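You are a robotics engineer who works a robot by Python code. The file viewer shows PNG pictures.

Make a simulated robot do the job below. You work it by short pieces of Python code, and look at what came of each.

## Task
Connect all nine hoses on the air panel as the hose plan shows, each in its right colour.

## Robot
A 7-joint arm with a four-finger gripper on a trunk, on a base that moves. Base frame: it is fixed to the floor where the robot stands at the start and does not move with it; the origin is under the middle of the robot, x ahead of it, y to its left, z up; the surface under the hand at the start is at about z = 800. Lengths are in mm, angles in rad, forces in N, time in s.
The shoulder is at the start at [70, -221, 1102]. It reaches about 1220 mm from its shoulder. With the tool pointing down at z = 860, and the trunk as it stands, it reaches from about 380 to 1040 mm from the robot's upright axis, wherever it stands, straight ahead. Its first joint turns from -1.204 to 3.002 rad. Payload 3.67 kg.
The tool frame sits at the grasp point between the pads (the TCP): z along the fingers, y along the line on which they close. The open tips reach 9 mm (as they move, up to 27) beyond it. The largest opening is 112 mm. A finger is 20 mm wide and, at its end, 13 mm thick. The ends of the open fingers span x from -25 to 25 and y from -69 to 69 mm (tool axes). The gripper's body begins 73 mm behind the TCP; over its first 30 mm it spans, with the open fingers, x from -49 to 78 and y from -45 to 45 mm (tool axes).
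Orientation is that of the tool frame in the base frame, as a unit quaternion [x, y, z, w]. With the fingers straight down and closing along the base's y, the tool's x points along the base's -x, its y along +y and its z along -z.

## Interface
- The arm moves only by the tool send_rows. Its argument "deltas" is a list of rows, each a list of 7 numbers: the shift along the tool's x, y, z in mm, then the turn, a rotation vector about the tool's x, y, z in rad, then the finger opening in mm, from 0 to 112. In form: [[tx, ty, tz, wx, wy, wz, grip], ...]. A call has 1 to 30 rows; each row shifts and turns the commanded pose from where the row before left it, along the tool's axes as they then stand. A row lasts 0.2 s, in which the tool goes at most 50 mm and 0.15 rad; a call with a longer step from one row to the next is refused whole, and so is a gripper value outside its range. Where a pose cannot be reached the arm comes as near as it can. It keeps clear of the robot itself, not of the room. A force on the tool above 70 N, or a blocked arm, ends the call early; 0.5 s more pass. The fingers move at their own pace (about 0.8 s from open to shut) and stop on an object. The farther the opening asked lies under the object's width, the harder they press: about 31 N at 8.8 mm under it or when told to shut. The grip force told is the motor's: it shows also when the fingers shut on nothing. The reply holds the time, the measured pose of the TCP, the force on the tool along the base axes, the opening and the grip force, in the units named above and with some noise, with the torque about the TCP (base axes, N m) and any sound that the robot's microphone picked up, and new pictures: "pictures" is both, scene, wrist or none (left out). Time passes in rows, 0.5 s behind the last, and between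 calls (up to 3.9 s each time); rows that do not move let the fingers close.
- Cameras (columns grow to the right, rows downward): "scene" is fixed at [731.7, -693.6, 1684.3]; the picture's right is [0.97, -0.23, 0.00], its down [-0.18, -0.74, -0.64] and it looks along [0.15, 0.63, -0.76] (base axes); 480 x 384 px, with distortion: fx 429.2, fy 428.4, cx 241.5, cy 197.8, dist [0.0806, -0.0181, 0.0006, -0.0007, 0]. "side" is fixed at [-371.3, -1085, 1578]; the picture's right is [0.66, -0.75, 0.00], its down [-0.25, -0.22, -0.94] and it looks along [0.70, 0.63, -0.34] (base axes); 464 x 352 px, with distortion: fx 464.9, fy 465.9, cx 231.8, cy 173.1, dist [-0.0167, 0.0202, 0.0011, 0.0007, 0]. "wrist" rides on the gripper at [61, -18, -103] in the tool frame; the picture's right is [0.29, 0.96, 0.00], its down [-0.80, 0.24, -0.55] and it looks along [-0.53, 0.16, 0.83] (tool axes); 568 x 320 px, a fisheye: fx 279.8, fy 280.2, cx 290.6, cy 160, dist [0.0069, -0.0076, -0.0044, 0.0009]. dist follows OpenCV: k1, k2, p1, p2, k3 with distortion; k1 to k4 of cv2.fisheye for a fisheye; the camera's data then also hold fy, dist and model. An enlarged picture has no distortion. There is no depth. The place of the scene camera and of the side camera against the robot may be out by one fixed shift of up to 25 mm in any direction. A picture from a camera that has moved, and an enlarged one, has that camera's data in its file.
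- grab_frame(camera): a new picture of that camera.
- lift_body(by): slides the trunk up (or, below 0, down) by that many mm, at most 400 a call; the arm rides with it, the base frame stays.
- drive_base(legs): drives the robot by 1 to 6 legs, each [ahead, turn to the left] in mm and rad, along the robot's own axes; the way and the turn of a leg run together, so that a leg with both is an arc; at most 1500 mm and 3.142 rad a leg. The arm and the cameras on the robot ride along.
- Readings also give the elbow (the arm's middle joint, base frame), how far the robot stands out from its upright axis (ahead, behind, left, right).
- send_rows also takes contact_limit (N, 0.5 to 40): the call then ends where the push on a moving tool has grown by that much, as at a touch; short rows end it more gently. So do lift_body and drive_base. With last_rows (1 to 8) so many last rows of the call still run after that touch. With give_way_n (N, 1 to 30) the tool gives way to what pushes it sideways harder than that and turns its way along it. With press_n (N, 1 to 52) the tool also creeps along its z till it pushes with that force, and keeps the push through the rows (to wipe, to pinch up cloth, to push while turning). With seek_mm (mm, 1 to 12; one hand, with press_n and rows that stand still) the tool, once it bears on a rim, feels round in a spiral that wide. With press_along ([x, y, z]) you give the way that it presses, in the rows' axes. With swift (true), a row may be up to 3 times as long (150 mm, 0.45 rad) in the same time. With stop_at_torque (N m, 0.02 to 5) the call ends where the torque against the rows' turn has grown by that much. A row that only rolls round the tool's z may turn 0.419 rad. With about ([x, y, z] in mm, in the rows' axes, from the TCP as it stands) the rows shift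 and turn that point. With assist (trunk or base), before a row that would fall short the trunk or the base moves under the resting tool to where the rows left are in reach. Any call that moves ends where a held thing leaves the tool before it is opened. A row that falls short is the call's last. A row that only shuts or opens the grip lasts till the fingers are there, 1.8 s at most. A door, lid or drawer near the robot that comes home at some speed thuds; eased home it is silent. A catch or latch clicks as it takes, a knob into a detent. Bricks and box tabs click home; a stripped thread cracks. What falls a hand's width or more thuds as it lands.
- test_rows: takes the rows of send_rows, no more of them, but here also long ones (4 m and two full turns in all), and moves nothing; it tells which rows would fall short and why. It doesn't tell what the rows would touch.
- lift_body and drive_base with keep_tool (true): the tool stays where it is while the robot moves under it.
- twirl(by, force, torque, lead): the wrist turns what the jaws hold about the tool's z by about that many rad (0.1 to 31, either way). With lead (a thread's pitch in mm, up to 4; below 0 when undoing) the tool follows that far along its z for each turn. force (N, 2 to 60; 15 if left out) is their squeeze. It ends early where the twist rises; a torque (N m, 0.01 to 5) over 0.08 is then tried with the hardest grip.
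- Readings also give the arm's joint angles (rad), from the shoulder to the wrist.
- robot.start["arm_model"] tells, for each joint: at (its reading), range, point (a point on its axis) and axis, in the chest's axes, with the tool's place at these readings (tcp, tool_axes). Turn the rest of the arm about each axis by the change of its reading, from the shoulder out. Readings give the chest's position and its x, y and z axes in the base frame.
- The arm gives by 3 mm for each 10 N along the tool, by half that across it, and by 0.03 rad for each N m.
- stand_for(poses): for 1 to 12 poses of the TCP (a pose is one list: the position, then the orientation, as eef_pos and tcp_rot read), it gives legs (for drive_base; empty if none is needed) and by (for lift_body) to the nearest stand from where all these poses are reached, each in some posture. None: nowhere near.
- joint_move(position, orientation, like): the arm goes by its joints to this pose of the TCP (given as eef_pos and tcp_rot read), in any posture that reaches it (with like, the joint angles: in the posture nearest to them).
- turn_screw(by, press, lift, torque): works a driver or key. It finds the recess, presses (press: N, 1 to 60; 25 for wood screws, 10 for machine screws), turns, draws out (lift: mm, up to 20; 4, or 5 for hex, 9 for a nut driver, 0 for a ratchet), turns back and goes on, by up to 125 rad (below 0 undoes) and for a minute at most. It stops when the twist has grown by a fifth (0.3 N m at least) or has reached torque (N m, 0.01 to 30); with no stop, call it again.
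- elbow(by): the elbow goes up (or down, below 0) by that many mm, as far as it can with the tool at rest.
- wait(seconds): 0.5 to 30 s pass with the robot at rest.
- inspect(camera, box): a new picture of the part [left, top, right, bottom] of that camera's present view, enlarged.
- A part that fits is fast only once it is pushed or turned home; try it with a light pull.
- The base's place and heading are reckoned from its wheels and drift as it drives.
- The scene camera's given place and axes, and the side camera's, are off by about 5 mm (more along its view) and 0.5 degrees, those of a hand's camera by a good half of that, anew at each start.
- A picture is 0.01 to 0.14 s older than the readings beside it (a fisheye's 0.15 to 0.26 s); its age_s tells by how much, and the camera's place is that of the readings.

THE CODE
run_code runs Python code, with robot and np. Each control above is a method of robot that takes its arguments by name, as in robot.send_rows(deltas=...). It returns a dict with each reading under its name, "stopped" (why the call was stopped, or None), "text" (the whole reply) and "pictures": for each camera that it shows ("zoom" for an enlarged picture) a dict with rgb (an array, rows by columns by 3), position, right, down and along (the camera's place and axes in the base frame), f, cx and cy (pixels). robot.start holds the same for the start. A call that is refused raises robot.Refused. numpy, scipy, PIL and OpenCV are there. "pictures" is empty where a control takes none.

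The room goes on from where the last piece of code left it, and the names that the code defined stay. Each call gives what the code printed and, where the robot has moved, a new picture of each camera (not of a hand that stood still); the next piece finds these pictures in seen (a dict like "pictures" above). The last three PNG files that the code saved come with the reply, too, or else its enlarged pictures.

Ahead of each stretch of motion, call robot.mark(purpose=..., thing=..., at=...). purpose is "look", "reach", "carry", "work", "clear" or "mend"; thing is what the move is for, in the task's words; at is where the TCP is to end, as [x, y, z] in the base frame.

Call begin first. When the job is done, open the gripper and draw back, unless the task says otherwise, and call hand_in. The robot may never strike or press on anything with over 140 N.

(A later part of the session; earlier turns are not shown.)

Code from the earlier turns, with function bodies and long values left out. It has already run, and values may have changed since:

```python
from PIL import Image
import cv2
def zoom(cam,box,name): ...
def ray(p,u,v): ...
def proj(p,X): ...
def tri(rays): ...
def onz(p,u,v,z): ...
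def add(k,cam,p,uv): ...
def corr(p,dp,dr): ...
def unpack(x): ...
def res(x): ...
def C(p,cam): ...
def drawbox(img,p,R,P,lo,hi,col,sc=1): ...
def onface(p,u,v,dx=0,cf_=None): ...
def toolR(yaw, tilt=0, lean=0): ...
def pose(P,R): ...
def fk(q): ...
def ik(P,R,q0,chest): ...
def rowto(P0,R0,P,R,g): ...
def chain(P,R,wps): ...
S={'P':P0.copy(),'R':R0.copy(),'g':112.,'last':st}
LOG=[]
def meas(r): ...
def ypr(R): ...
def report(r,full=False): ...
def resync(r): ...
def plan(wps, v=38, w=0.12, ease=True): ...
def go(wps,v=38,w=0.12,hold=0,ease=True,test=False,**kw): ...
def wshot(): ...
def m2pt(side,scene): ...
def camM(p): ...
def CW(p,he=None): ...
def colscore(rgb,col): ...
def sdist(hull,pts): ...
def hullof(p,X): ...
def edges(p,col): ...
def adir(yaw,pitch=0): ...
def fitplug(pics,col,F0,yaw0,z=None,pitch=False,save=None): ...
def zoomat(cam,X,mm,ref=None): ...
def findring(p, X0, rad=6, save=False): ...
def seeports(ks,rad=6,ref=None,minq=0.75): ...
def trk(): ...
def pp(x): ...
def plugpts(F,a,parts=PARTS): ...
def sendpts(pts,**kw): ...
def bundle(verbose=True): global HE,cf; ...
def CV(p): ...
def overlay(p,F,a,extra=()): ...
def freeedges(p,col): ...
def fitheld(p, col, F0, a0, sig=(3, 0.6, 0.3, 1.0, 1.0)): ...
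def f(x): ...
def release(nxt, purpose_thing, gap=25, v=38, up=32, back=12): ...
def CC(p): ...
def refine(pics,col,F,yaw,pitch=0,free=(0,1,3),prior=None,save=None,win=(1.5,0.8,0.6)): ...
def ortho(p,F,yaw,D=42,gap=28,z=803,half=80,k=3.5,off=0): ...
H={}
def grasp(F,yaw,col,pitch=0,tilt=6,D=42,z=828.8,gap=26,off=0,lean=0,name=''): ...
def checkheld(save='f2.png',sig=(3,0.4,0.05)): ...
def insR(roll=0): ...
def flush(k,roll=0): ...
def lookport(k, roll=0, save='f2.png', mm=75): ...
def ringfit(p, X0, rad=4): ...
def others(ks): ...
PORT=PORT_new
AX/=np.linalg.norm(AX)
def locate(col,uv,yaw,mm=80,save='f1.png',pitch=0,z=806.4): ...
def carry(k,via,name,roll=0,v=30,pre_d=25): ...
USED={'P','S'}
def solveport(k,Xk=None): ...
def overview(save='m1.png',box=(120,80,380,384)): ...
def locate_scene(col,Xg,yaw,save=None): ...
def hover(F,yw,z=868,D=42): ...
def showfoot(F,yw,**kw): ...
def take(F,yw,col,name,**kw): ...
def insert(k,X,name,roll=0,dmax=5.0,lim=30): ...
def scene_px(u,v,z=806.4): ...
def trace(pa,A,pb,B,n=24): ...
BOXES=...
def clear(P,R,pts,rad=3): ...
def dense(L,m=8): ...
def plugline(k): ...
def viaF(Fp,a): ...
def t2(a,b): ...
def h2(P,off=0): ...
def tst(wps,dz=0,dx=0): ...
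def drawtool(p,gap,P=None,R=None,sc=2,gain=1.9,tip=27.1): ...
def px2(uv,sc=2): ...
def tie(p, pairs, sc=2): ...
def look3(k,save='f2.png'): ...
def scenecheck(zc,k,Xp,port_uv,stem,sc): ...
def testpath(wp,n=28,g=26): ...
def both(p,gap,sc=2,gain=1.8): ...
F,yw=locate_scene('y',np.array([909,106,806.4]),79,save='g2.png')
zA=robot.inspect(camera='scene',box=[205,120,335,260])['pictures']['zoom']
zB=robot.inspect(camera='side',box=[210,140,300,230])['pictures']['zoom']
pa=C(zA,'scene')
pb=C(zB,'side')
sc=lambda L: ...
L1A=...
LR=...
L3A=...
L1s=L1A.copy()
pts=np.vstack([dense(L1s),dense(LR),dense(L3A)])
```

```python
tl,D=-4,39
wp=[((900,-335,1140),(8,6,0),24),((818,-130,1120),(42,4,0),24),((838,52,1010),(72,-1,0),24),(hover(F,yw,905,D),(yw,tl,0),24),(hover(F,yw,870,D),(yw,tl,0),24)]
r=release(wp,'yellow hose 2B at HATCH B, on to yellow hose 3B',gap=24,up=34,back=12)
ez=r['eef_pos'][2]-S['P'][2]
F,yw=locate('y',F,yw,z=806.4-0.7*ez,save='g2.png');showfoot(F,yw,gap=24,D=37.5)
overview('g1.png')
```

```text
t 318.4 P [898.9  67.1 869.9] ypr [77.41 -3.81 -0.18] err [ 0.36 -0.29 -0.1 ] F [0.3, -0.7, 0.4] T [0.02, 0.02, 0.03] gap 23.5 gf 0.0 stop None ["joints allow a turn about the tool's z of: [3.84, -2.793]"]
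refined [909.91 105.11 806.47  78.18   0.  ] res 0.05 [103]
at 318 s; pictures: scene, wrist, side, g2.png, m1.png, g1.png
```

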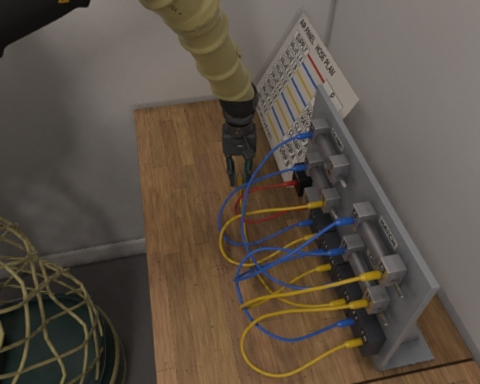

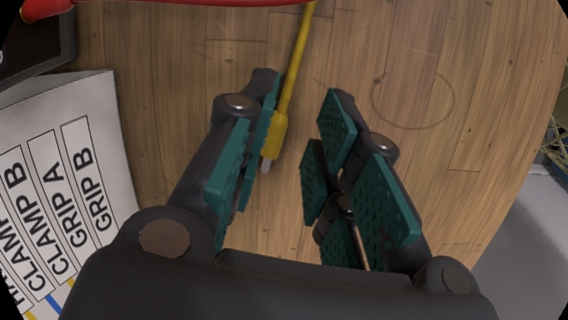

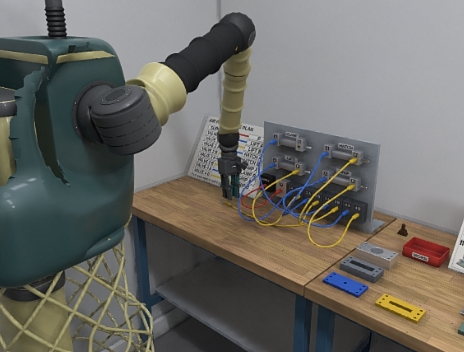

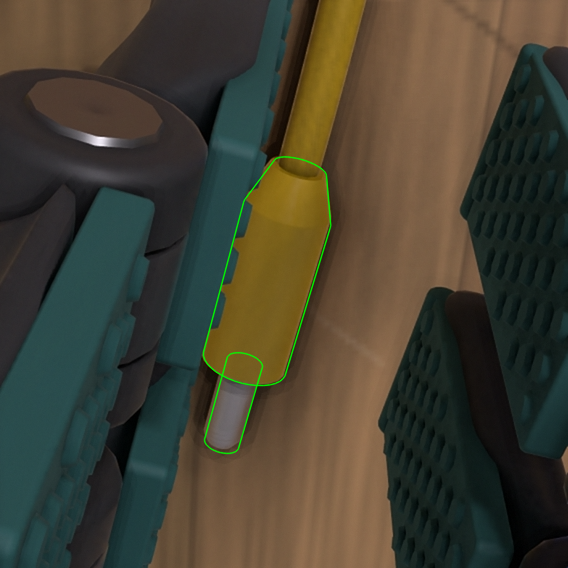

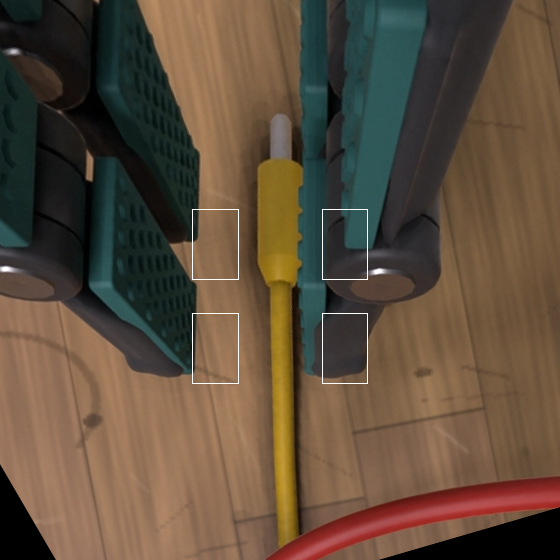

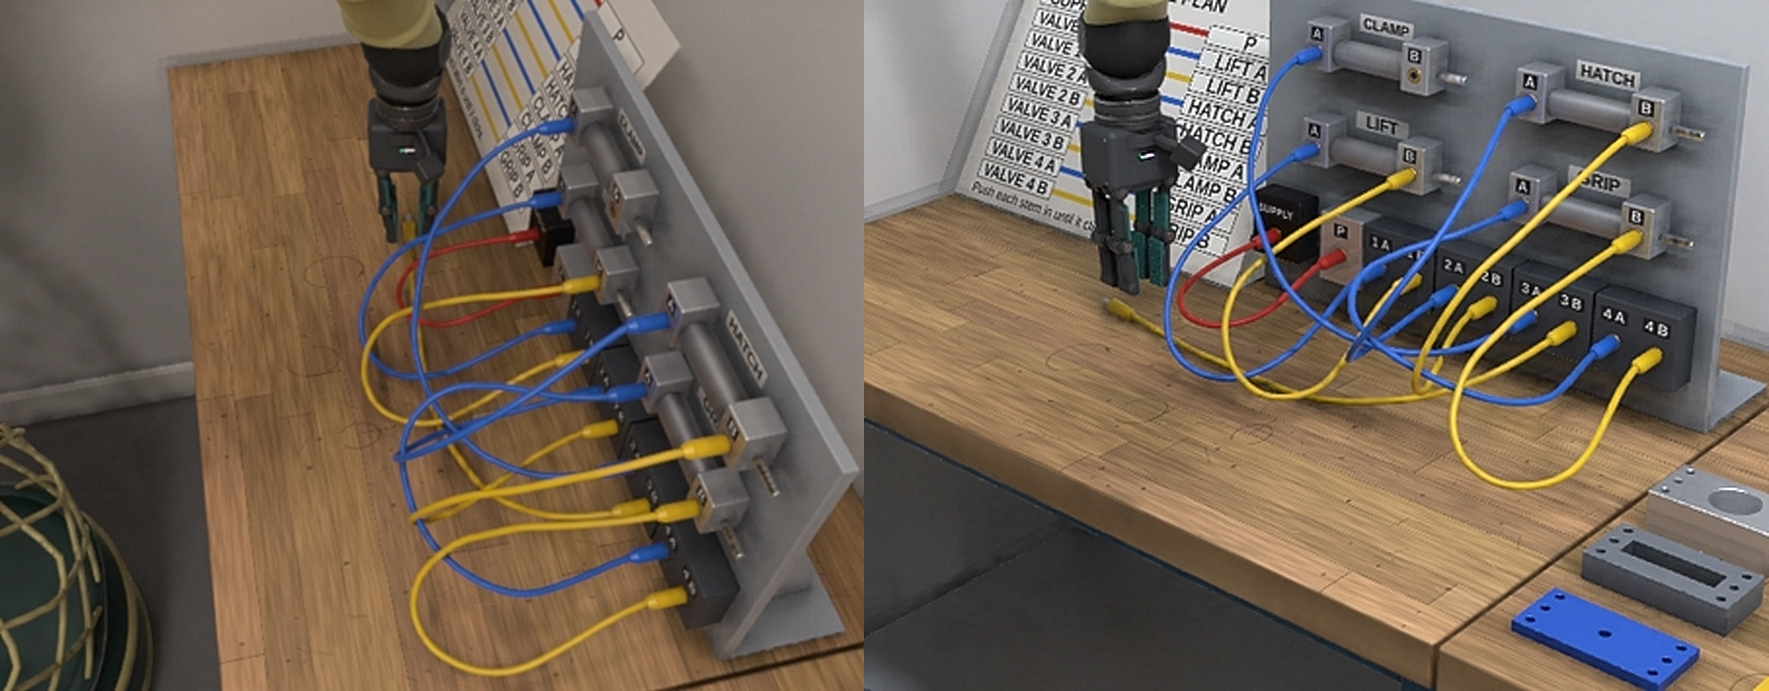

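```python
r=grasp(F,yw,'y',tilt=-4,D=38,z=828.4,gap=24,name='free plug of yellow hose 3B')
Ft,q=checkheld('g2.png');print(Ft,H)
overview('g1.png')
```

```text
t 321.1 P [902.3  68.7 829. ] ypr [77.98 -3.83  0.  ] err [0.17 0.79 0.6 ] F [-0.3, -0.1, 3.4] T [0.07, -0.02, 0.01] gap 12.8 gf 31.1 stop None ['mean force: [-0.32, 0.26, 2.47]', "joints allow a turn about the tool's z of: [3.84, -2.793]"]
planned Ft [-39.49   0.    19.97]
refined [909.97 105.47 805.86  79.42   0.2 ] res 0.112 [70]
seen Ft [-39.78   0.16  19.95] diff [-0.29  0.16 -0.02] dyaw 1.45
[-39.78   0.16  19.95] {'Ft': array([-39.49,   0.  ,  19.97]), 'at': array([-1.  ,  0.  , -0.07]), 'col': 'y', 'rel': -4, 'Pf': array([ 976.84, -387.02, 1092.51])}
at 321 s; pictures: scene, wrist, side, g2.png, g1.png
```

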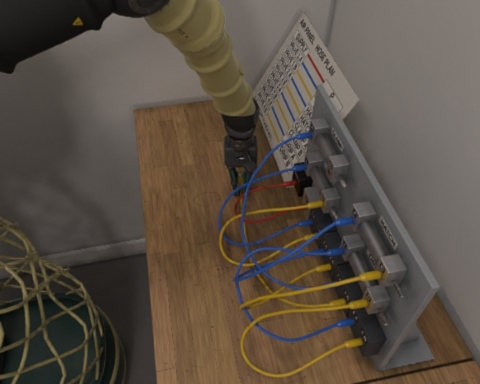

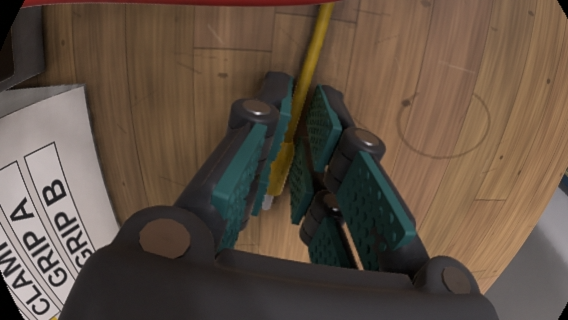

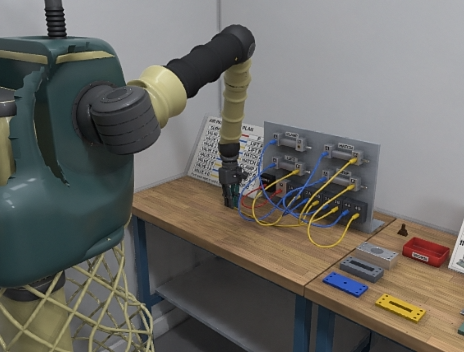

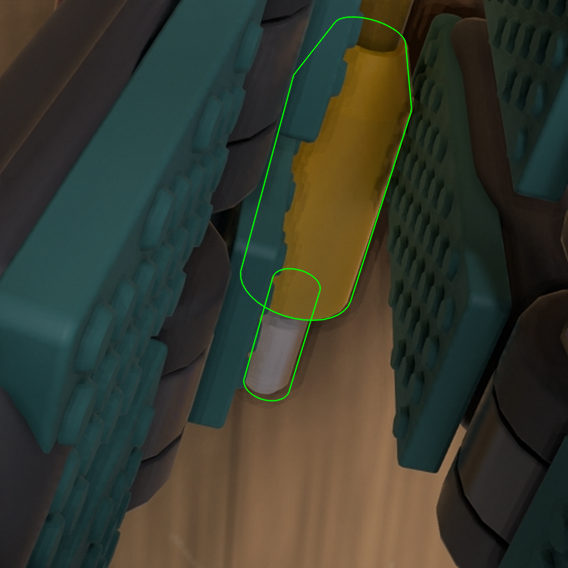

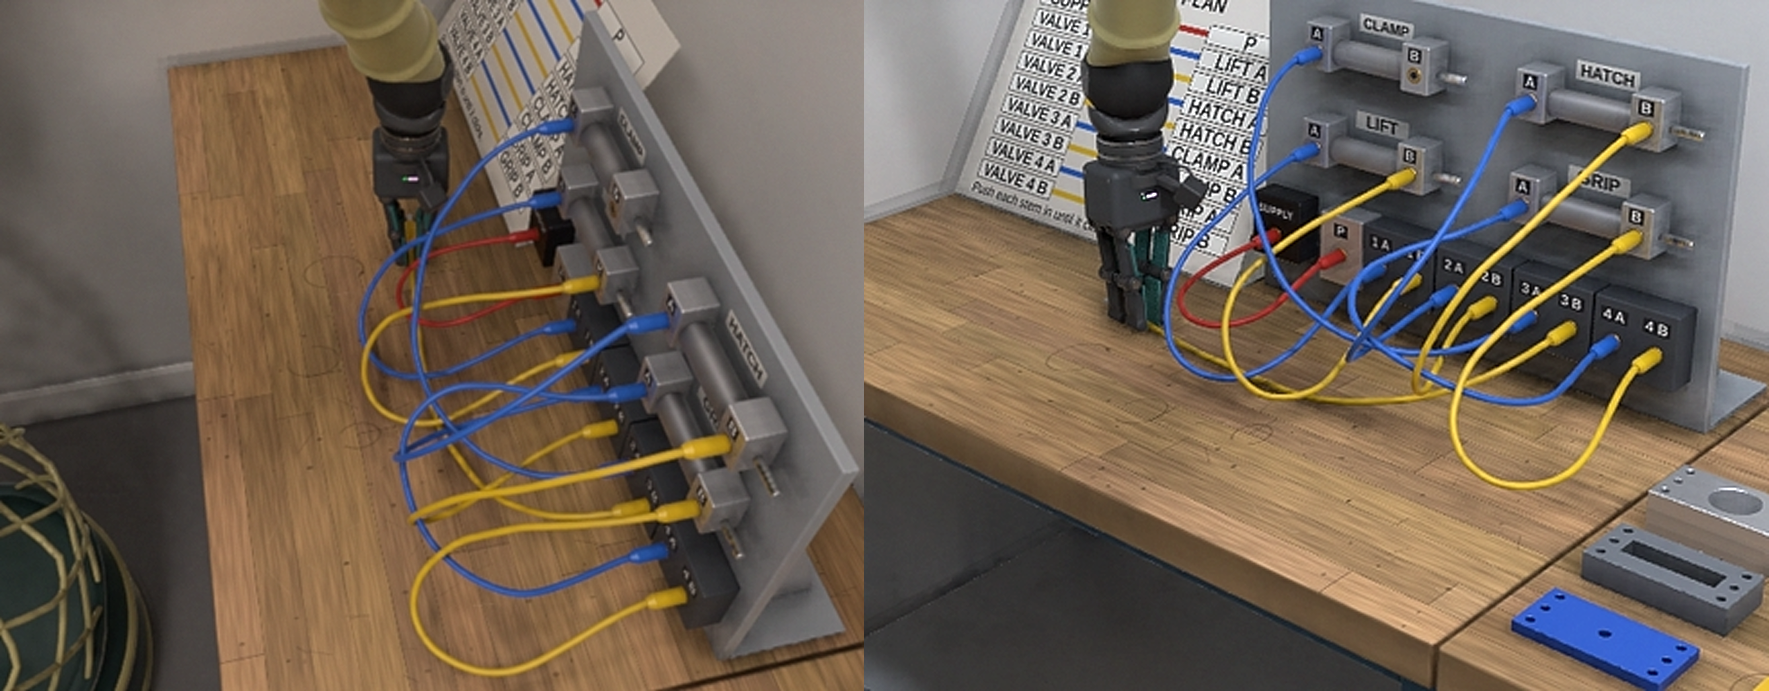

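```python
H['Ft']=np.array([-39.7,0,19.95])
print('hose length 1A',np.linalg.norm(np.diff(L1s[:,:3],axis=0),axis=1).sum())
robot.mark(purpose='carry',thing='yellow hose 3B plug to CLAMP B',at=[712,-125,960])
r=go([((893,70,848),(80,tl,0),0),((790,48,864),(96,tl,0),0),((715,-55,888),(90,tl,0),0),((712,-125,960),(60,tl,0),0)],v=28,test=True)
overview('g1.png')
```

```text
hose length 1A 483.20661793163094
t 324.9 P [ 710.5 -122.   958.5] ypr [59.9  -3.85 -0.03] err [-1.5  3.  -1.5] F [0.0, 0.6, 0.2] T [-0.02, -0.01, 0.0] gap 12.8 gf 30.6 stop None ["joints allow a turn about the tool's z of: [2.443, -3.316]"]
at 325 s; pictures: scene, wrist, side, g1.png
```

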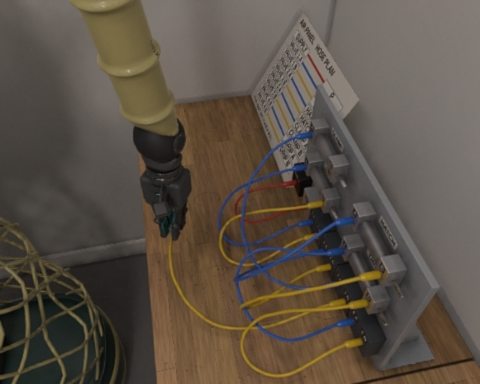

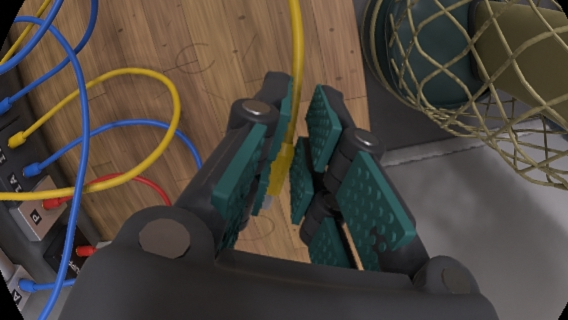

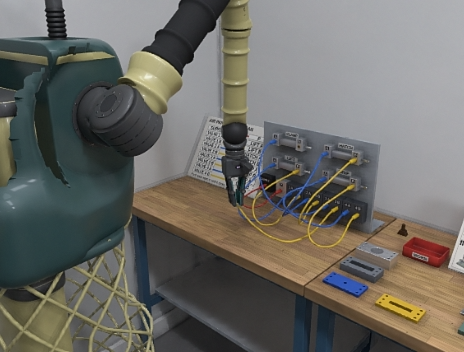

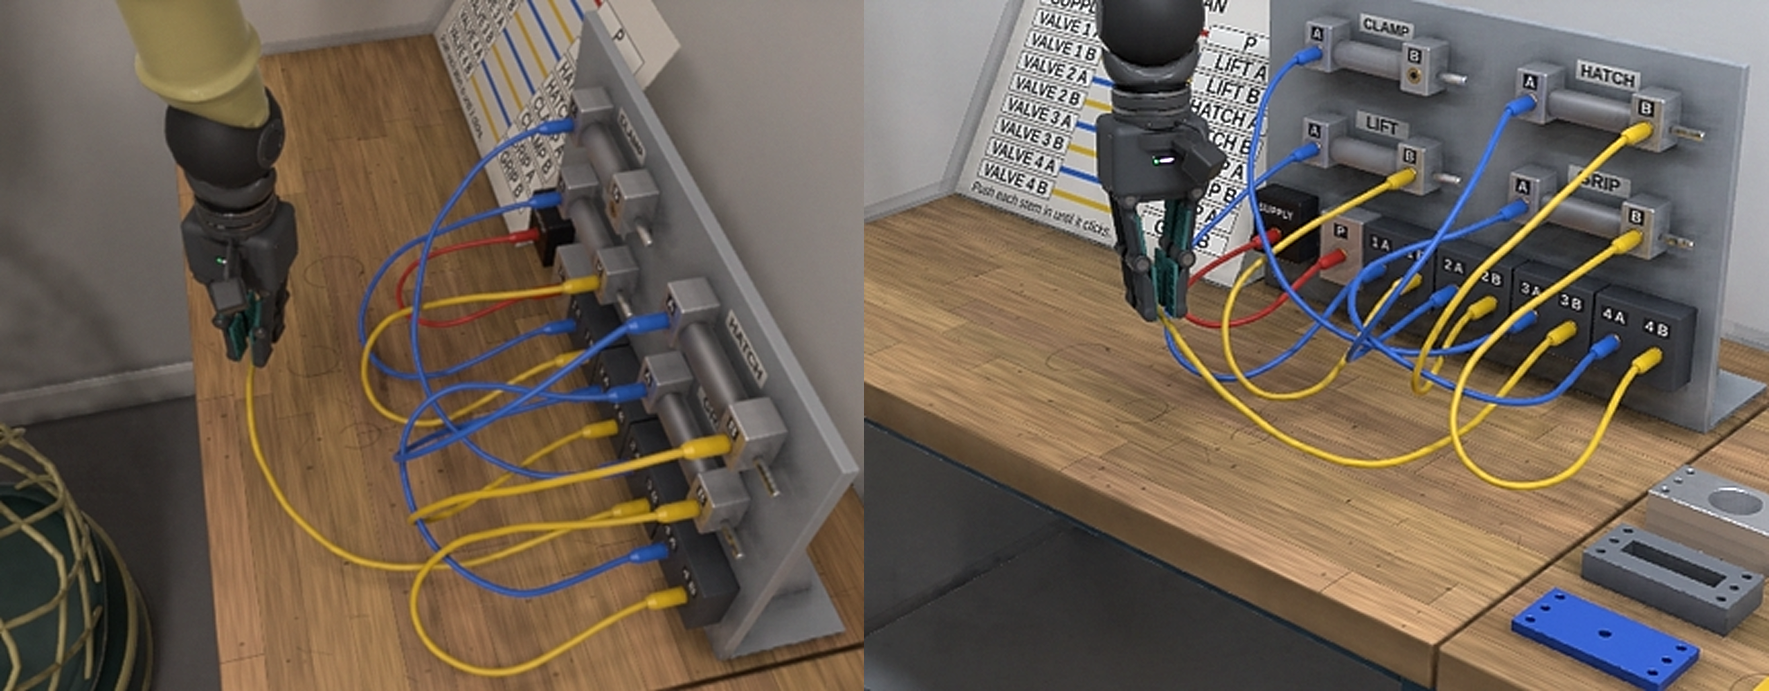

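```python
r=carry('CB',[((735,-112,1015),(36,tl,0)),((795,-112,1068),(14,tl,0)),((880,-142,1092),(3,tl,0))],'yellow hose 3B plug to CLAMP B',v=24)
Ft,X=lookport('CB',save='g2.png');X=solveport('CB');print(X)
Fw=S['P']+S['R']@H['Ft']
zc=zoomat('scene',Fw+AX*12,45)
Image.fromarray(np.clip(cv2.resize(zc['rgb'],None,fx=3,fy=3,interpolation=cv2.INTER_CUBIC)*1.9,0,255).astype(np.uint8)).save('g5.png')
overview('g1.png')
```

```text
t 329.3 P [ 957.2 -157.1 1094.6] ypr [-1.26 -3.78 -0.04] err [-2.36  1.22  1.39] F [0.1, -0.1, 0.3] T [0.02, 0.03, -0.01] gap 12.8 gf 30.9 stop None ["joints allow a turn about the tool's z of: [1.92, -3.84]"]
refined [ 997.91 -159.77 1070.67   -1.32    0.19] res 0.022 [13]
seen Ft [-39.78  -0.54  19.95] diff [-0.08 -0.54 -0.  ] dyaw -0.03
port CB [1022.76 -159.51 1071.34] vs map+OFF [-0.  -0.1  0.8] 0.67
ports [('CB', np.float32(0.68))] offset [ 0.09 -1.84  1.55] cost 0.1
[1023.15 -159.45 1070.89]
at 329 s; pictures: scene, wrist, side, g2.png, g5.png, g1.png
```

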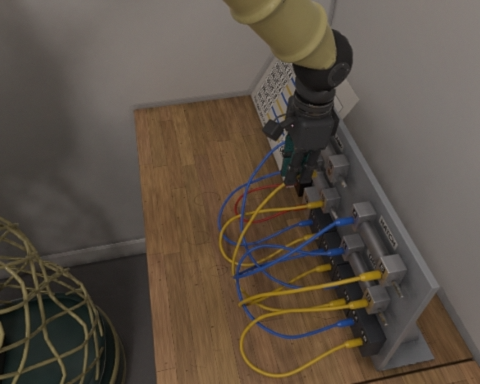

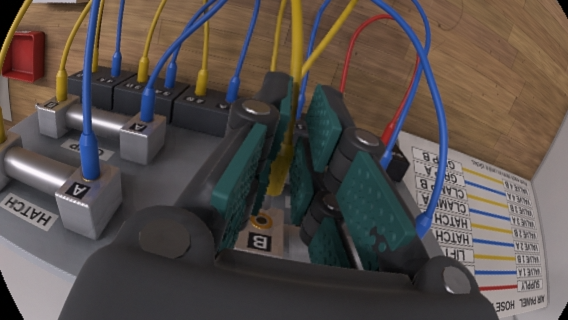

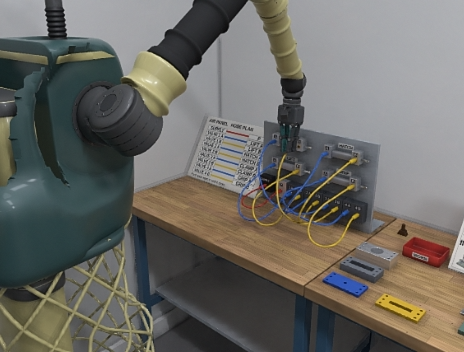

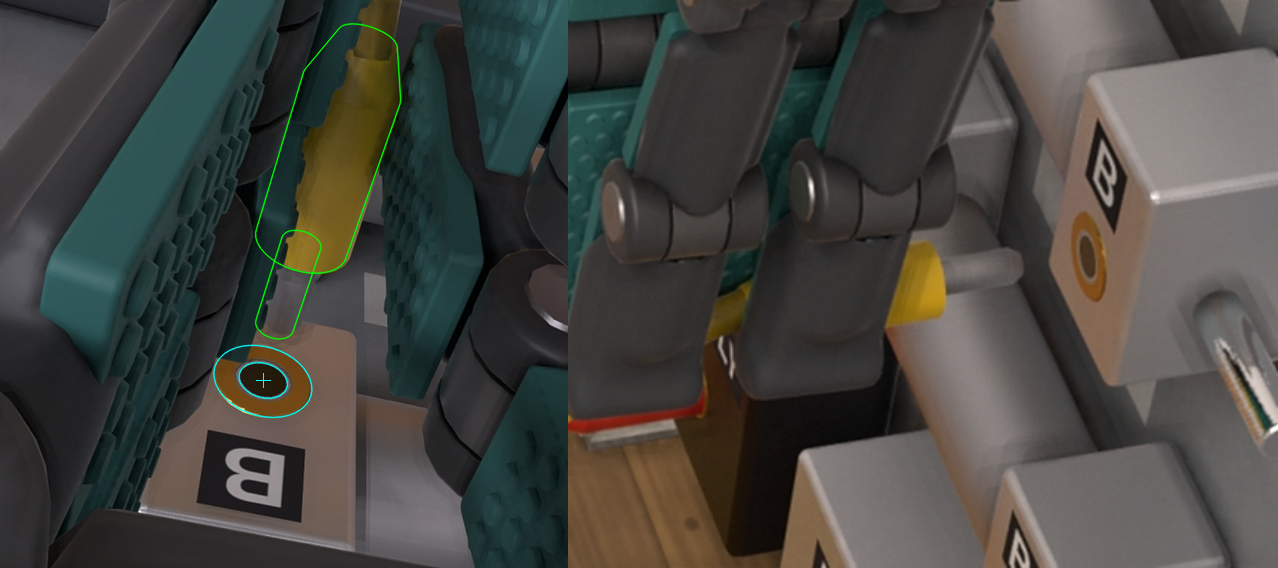

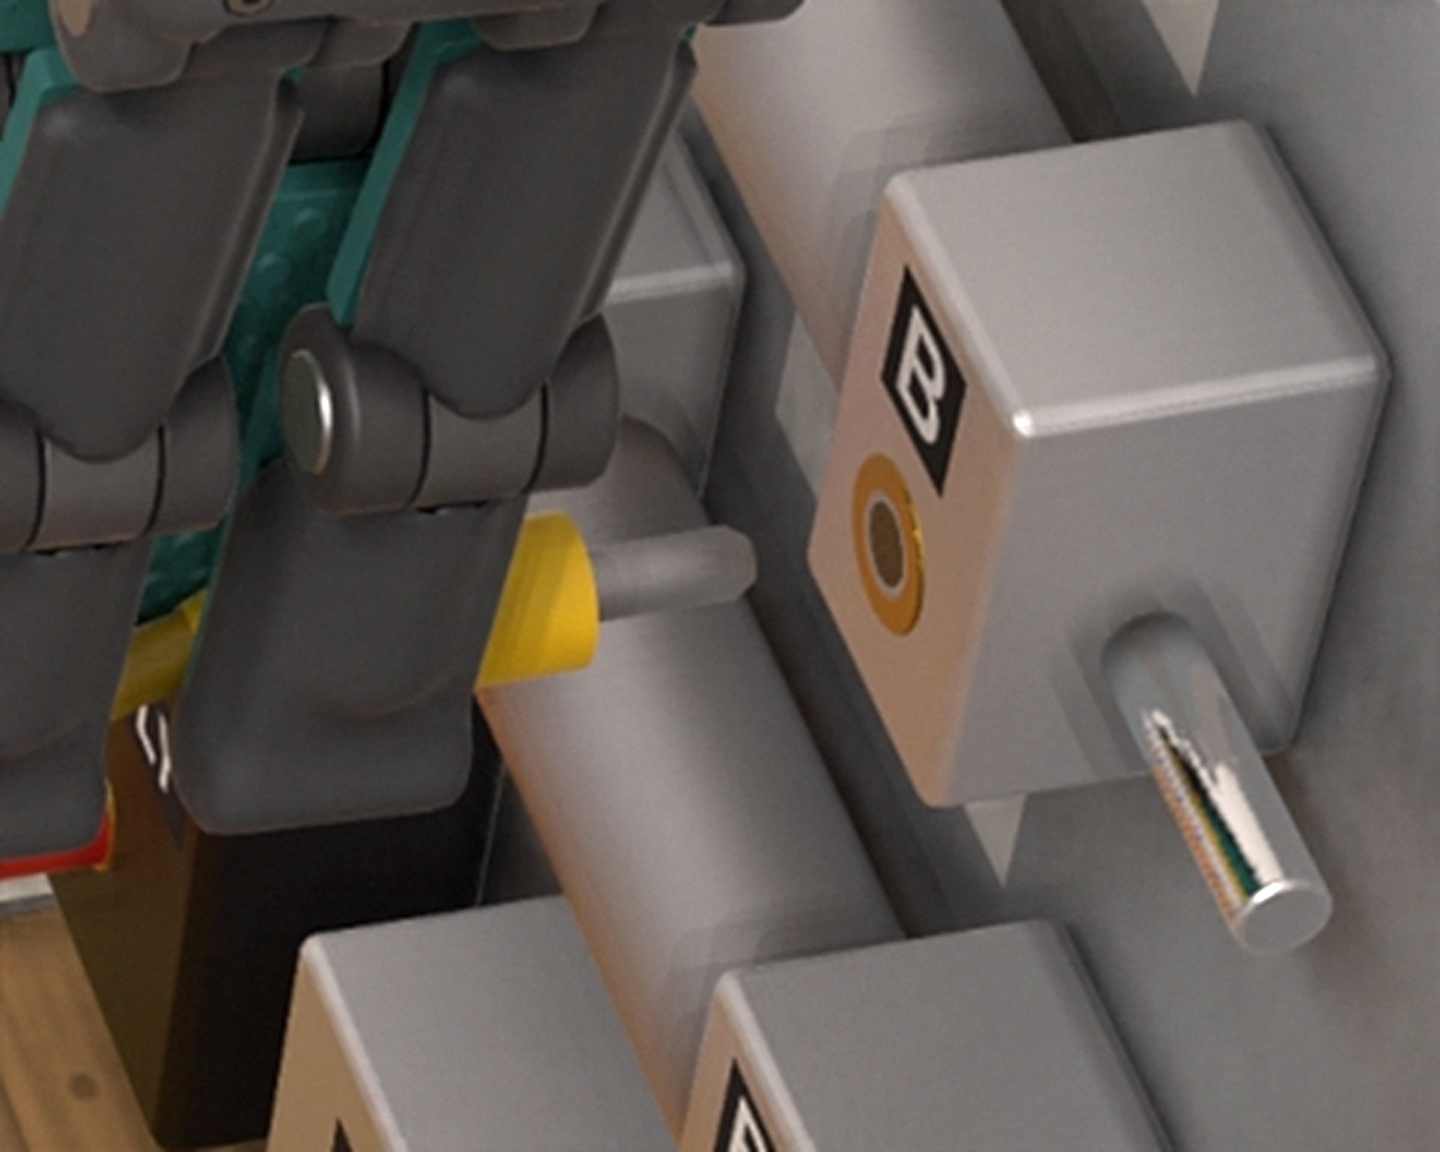

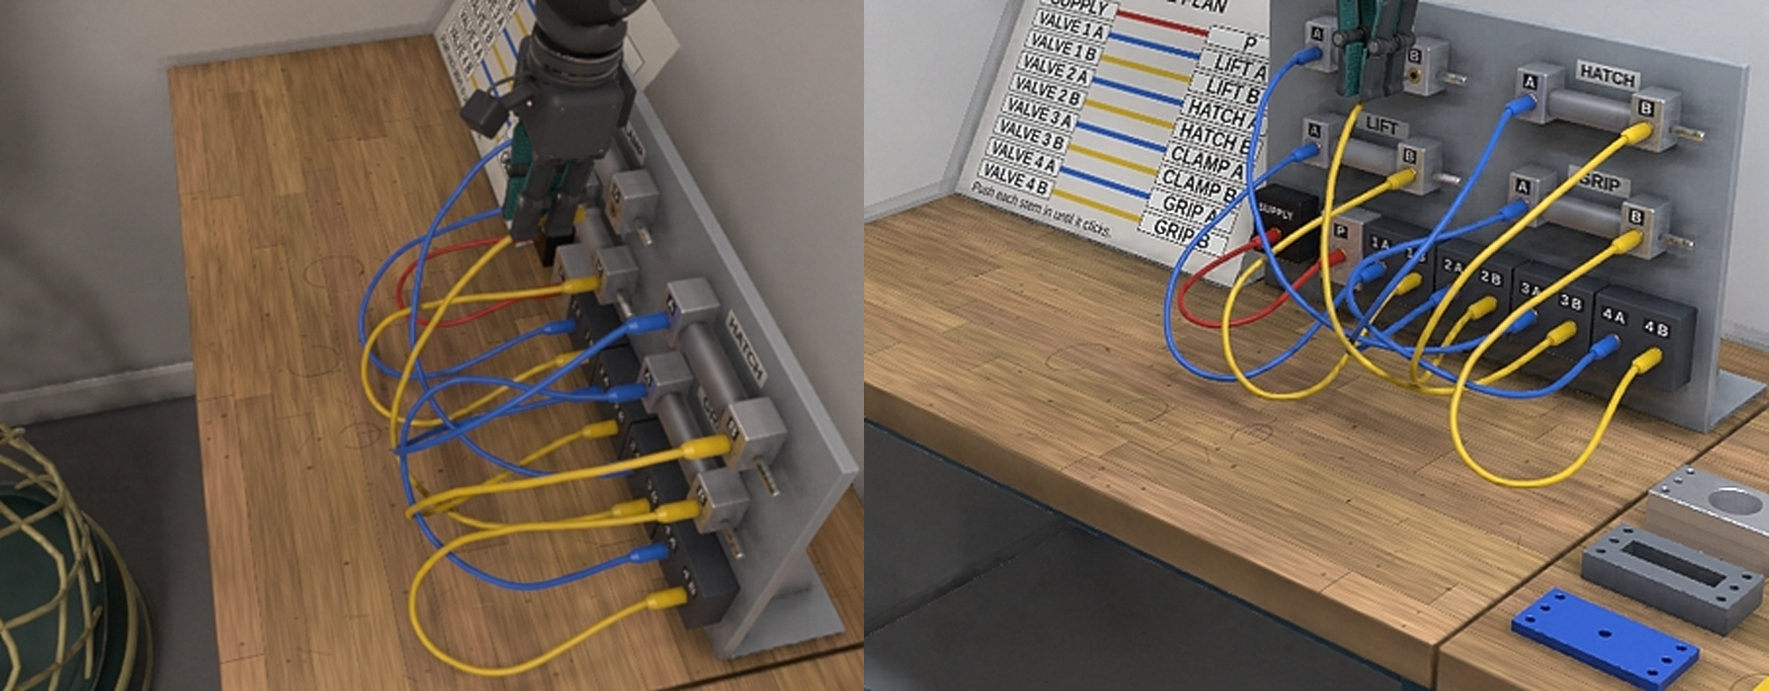

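```python
H['Ft']=np.array([-39.78,-0.5,19.95]);Xp=np.array([1022.9,-159.7,1070.65])
r=insert('CB',Xp,'yellow hose 3B plug into CLAMP B')
```

```text
t 332.7 P [ 982.7 -157.4 1093.2] ypr [-1.15 -3.67 -0.04] err [ 1.38  1.08 -0.13] F [8.5, 0.9, -4.8] T [0.02, -0.01, 0.06] gap 12.8 gf 30.9 stop None ['mean force: [9.15, 1.12, -4.23]', "joints allow a turn about the tool's z of: [2.094, -3.84]", 'heard: snap']
at 333 s; pictures: scene, wrist, side, f2.png
```

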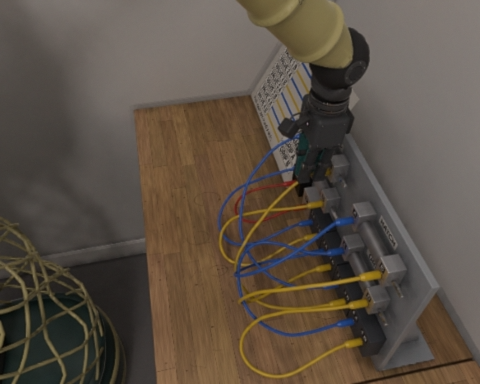

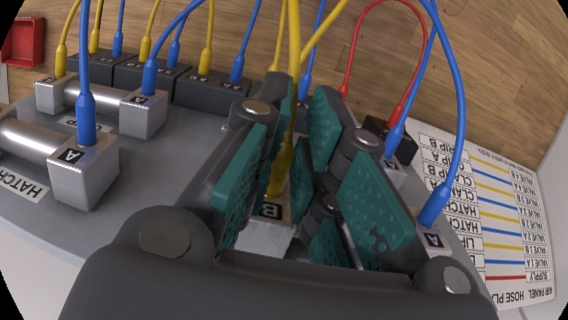

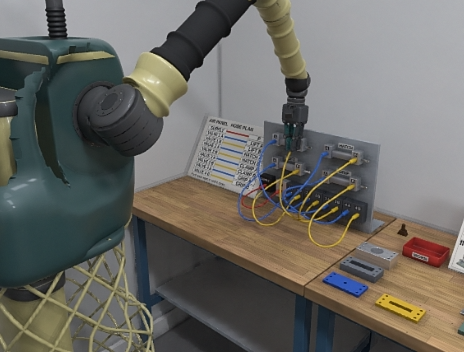

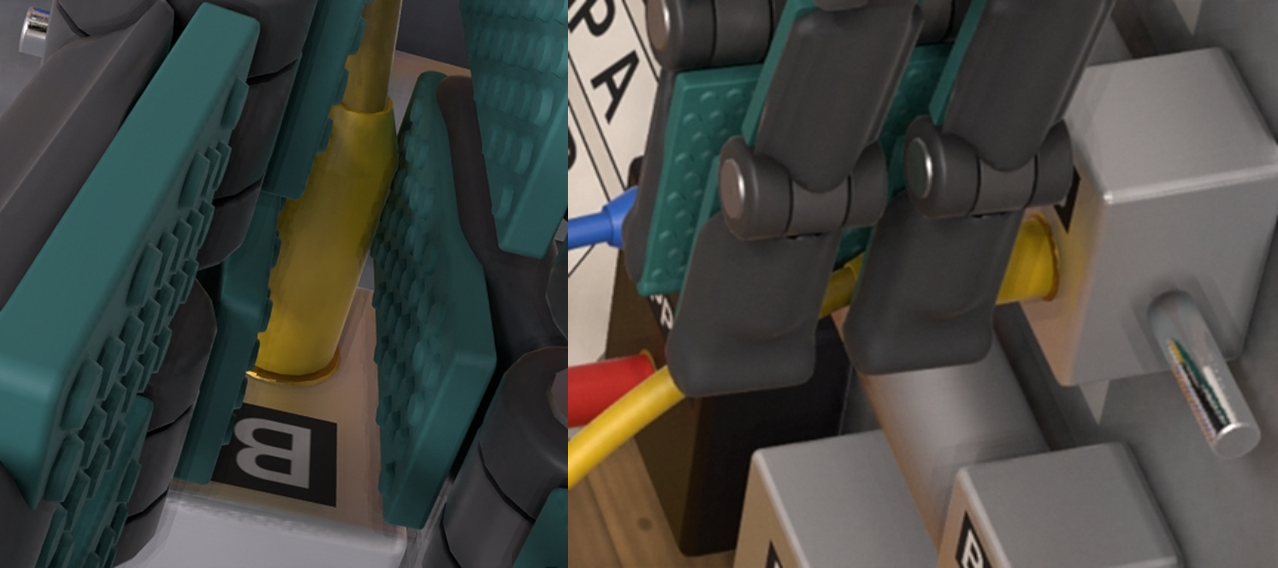

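```python
r=release([((900,-155,1150),(-1,2,0),50),((760,-135,1150),(0,8,0),80)],'yellow hose 3B at CLAMP B',gap=24,up=34,back=14)
zA=robot.inspect(camera='scene',box=[205,110,415,384])['pictures']['zoom'];zB=robot.inspect(camera='side',box=[232,120,392,250])['pictures']['zoom']
Image.fromarray(np.clip(cv2.resize(zA['rgb'],None,fx=3,fy=3,interpolation=cv2.INTER_CUBIC)*1.5,0,255).astype(np.uint8)).save('h1.png')
Image.fromarray(np.clip(cv2.resize(zB['rgb'],None,fx=3,fy=3,interpolation=cv2.INTER_CUBIC)*1.4,0,255).astype(np.uint8)).save('h2.png')
zC=robot.inspect(camera='side',box=[185,112,270,195])['pictures']['zoom']
Image.fromarray(np.clip(cv2.resize(zC['rgb'],None,fx=2,fy=2,interpolation=cv2.INTER_CUBIC)*1.2,0,255).astype(np.uint8)).save('h3.png')
```

```text
t 336.2 P [ 757.1 -132.7 1151.1] ypr [-0.46  8.26  0.03] err [-2.9  2.3  1.1] F [0.2, 0.0, 0.6] T [0.01, 0.0, -0.01] gap 79.3 gf 0.1 stop None ["joints allow a turn about the tool's z of: [1.571, -4.363]"]
at 336 s; pictures: scene, wrist, side, h1.png, h2.png, h3.png
```

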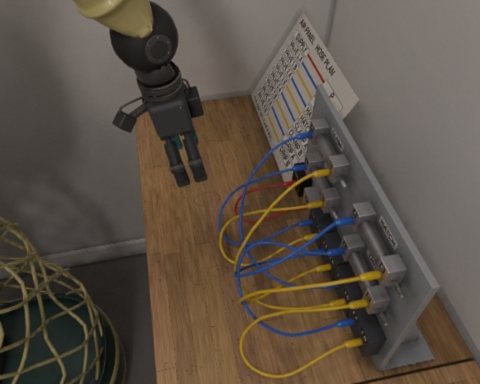

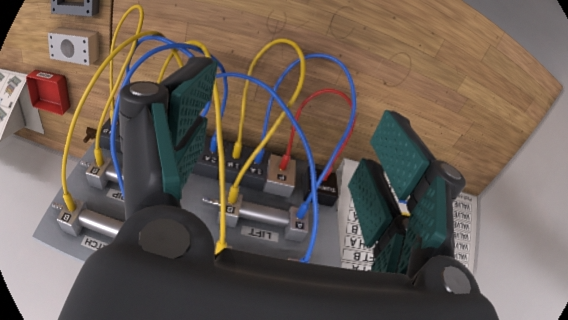

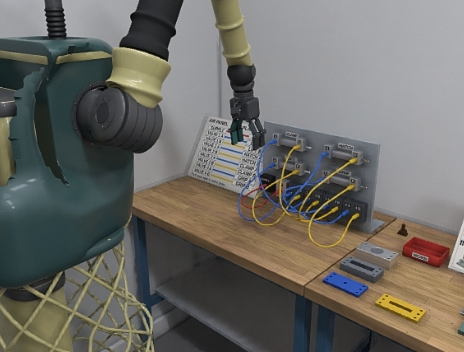

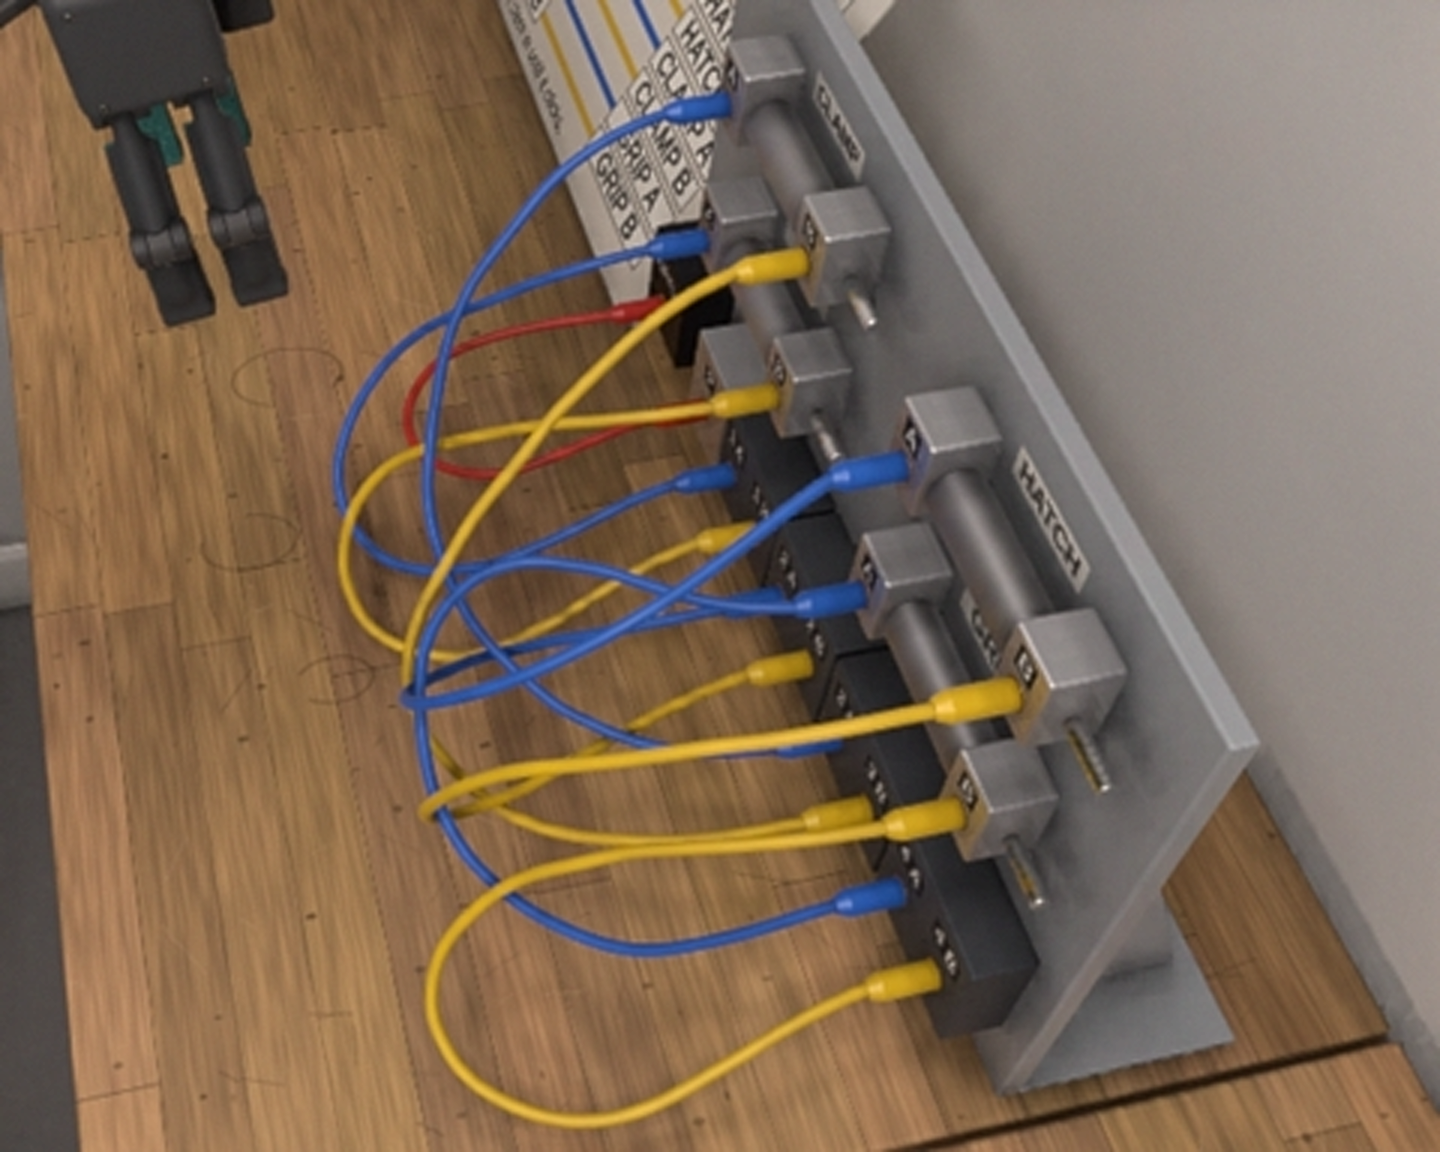

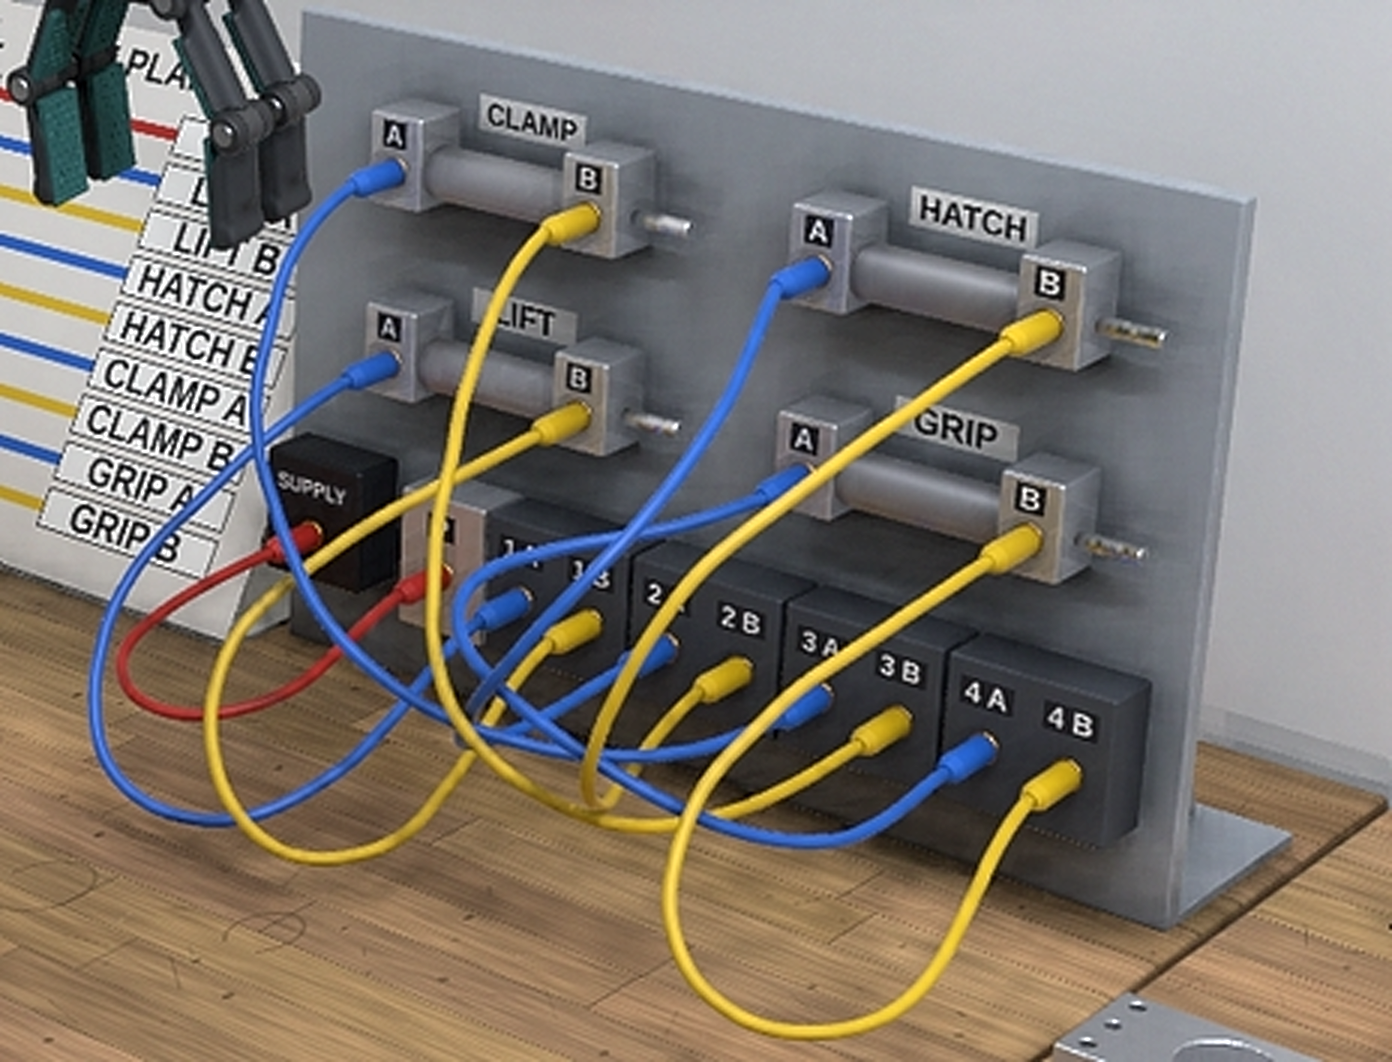

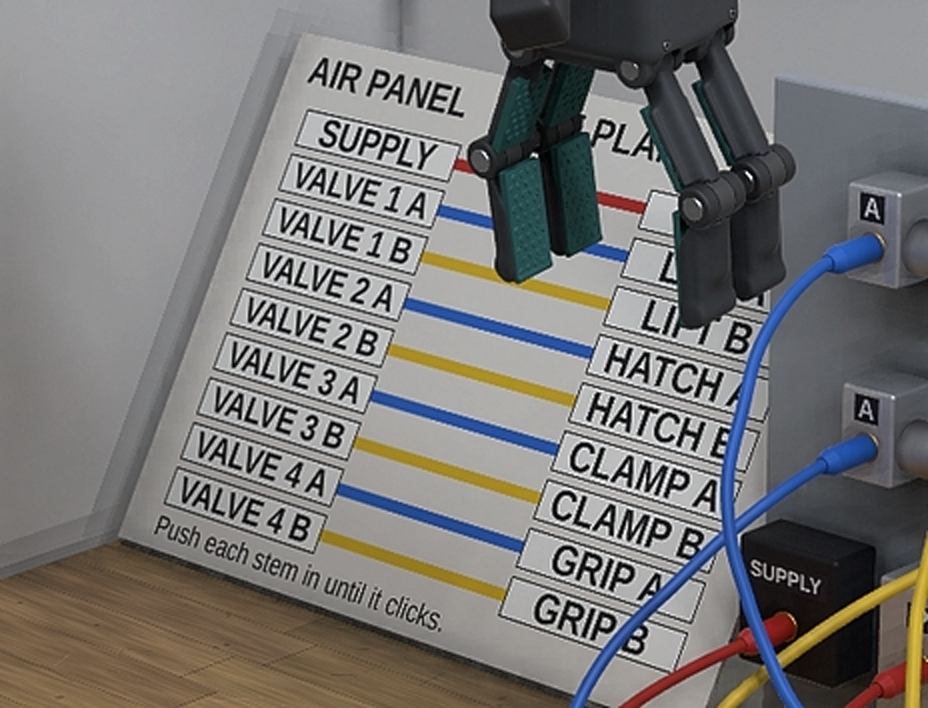

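```python
ks=['S','P','1A','1B','2A','2B','3A','3B','4A','4B','LA','LB','GA','GB','CA','CB','HA','HB']
for cam,fn in(('scene','k1.png'),('side','k2.png')):
    T=[]
    for k in ks:
        z=zoomat(cam,PORT[k]-AX*8,40);im=z['rgb'];h,w=im.shape[:2];u,v=proj(C(z,cam),PORT[k]-AX*8)[0]
        s=int(32*z['f']/np.linalg.norm(PORT[k]-z['position']))
        im=cv2.getRectSubPix(im,(2*s,2*s),(float(u),float(v)));im=np.clip(cv2.resize(im,(300,300),interpolation=cv2.INTER_CUBIC)*1.6,0,255).astype(np.uint8)
        cv2.putText(im,k,(6,28),cv2.FONT_HERSHEY_SIMPLEX,1,(0,255,0),2);T.append(im)
    Image.fromarray(np.vstack([np.hstack(T[i:i+6]) for i in(0,6,12)])).save(fn)
st=robot.start['pictures']
Image.fromarray(np.vstack([cv2.resize(np.hstack([st[c]['rgb'],seen[c]['rgb']]),(1700,650),interpolation=cv2.INTER_CUBIC) for c in('scene','side') if c in st])).save('k3.png')
print(sorted(USED),len(USED))
```

```text
['1A', '1B', '2A', '2B', '3A', '3B', '4A', '4B', 'CA', 'CB', 'GA', 'GB', 'HA', 'HB', 'LA', 'LB', 'P', 'S'] 18
at 336 s; pictures: k1.png, k2.png, k3.png
```

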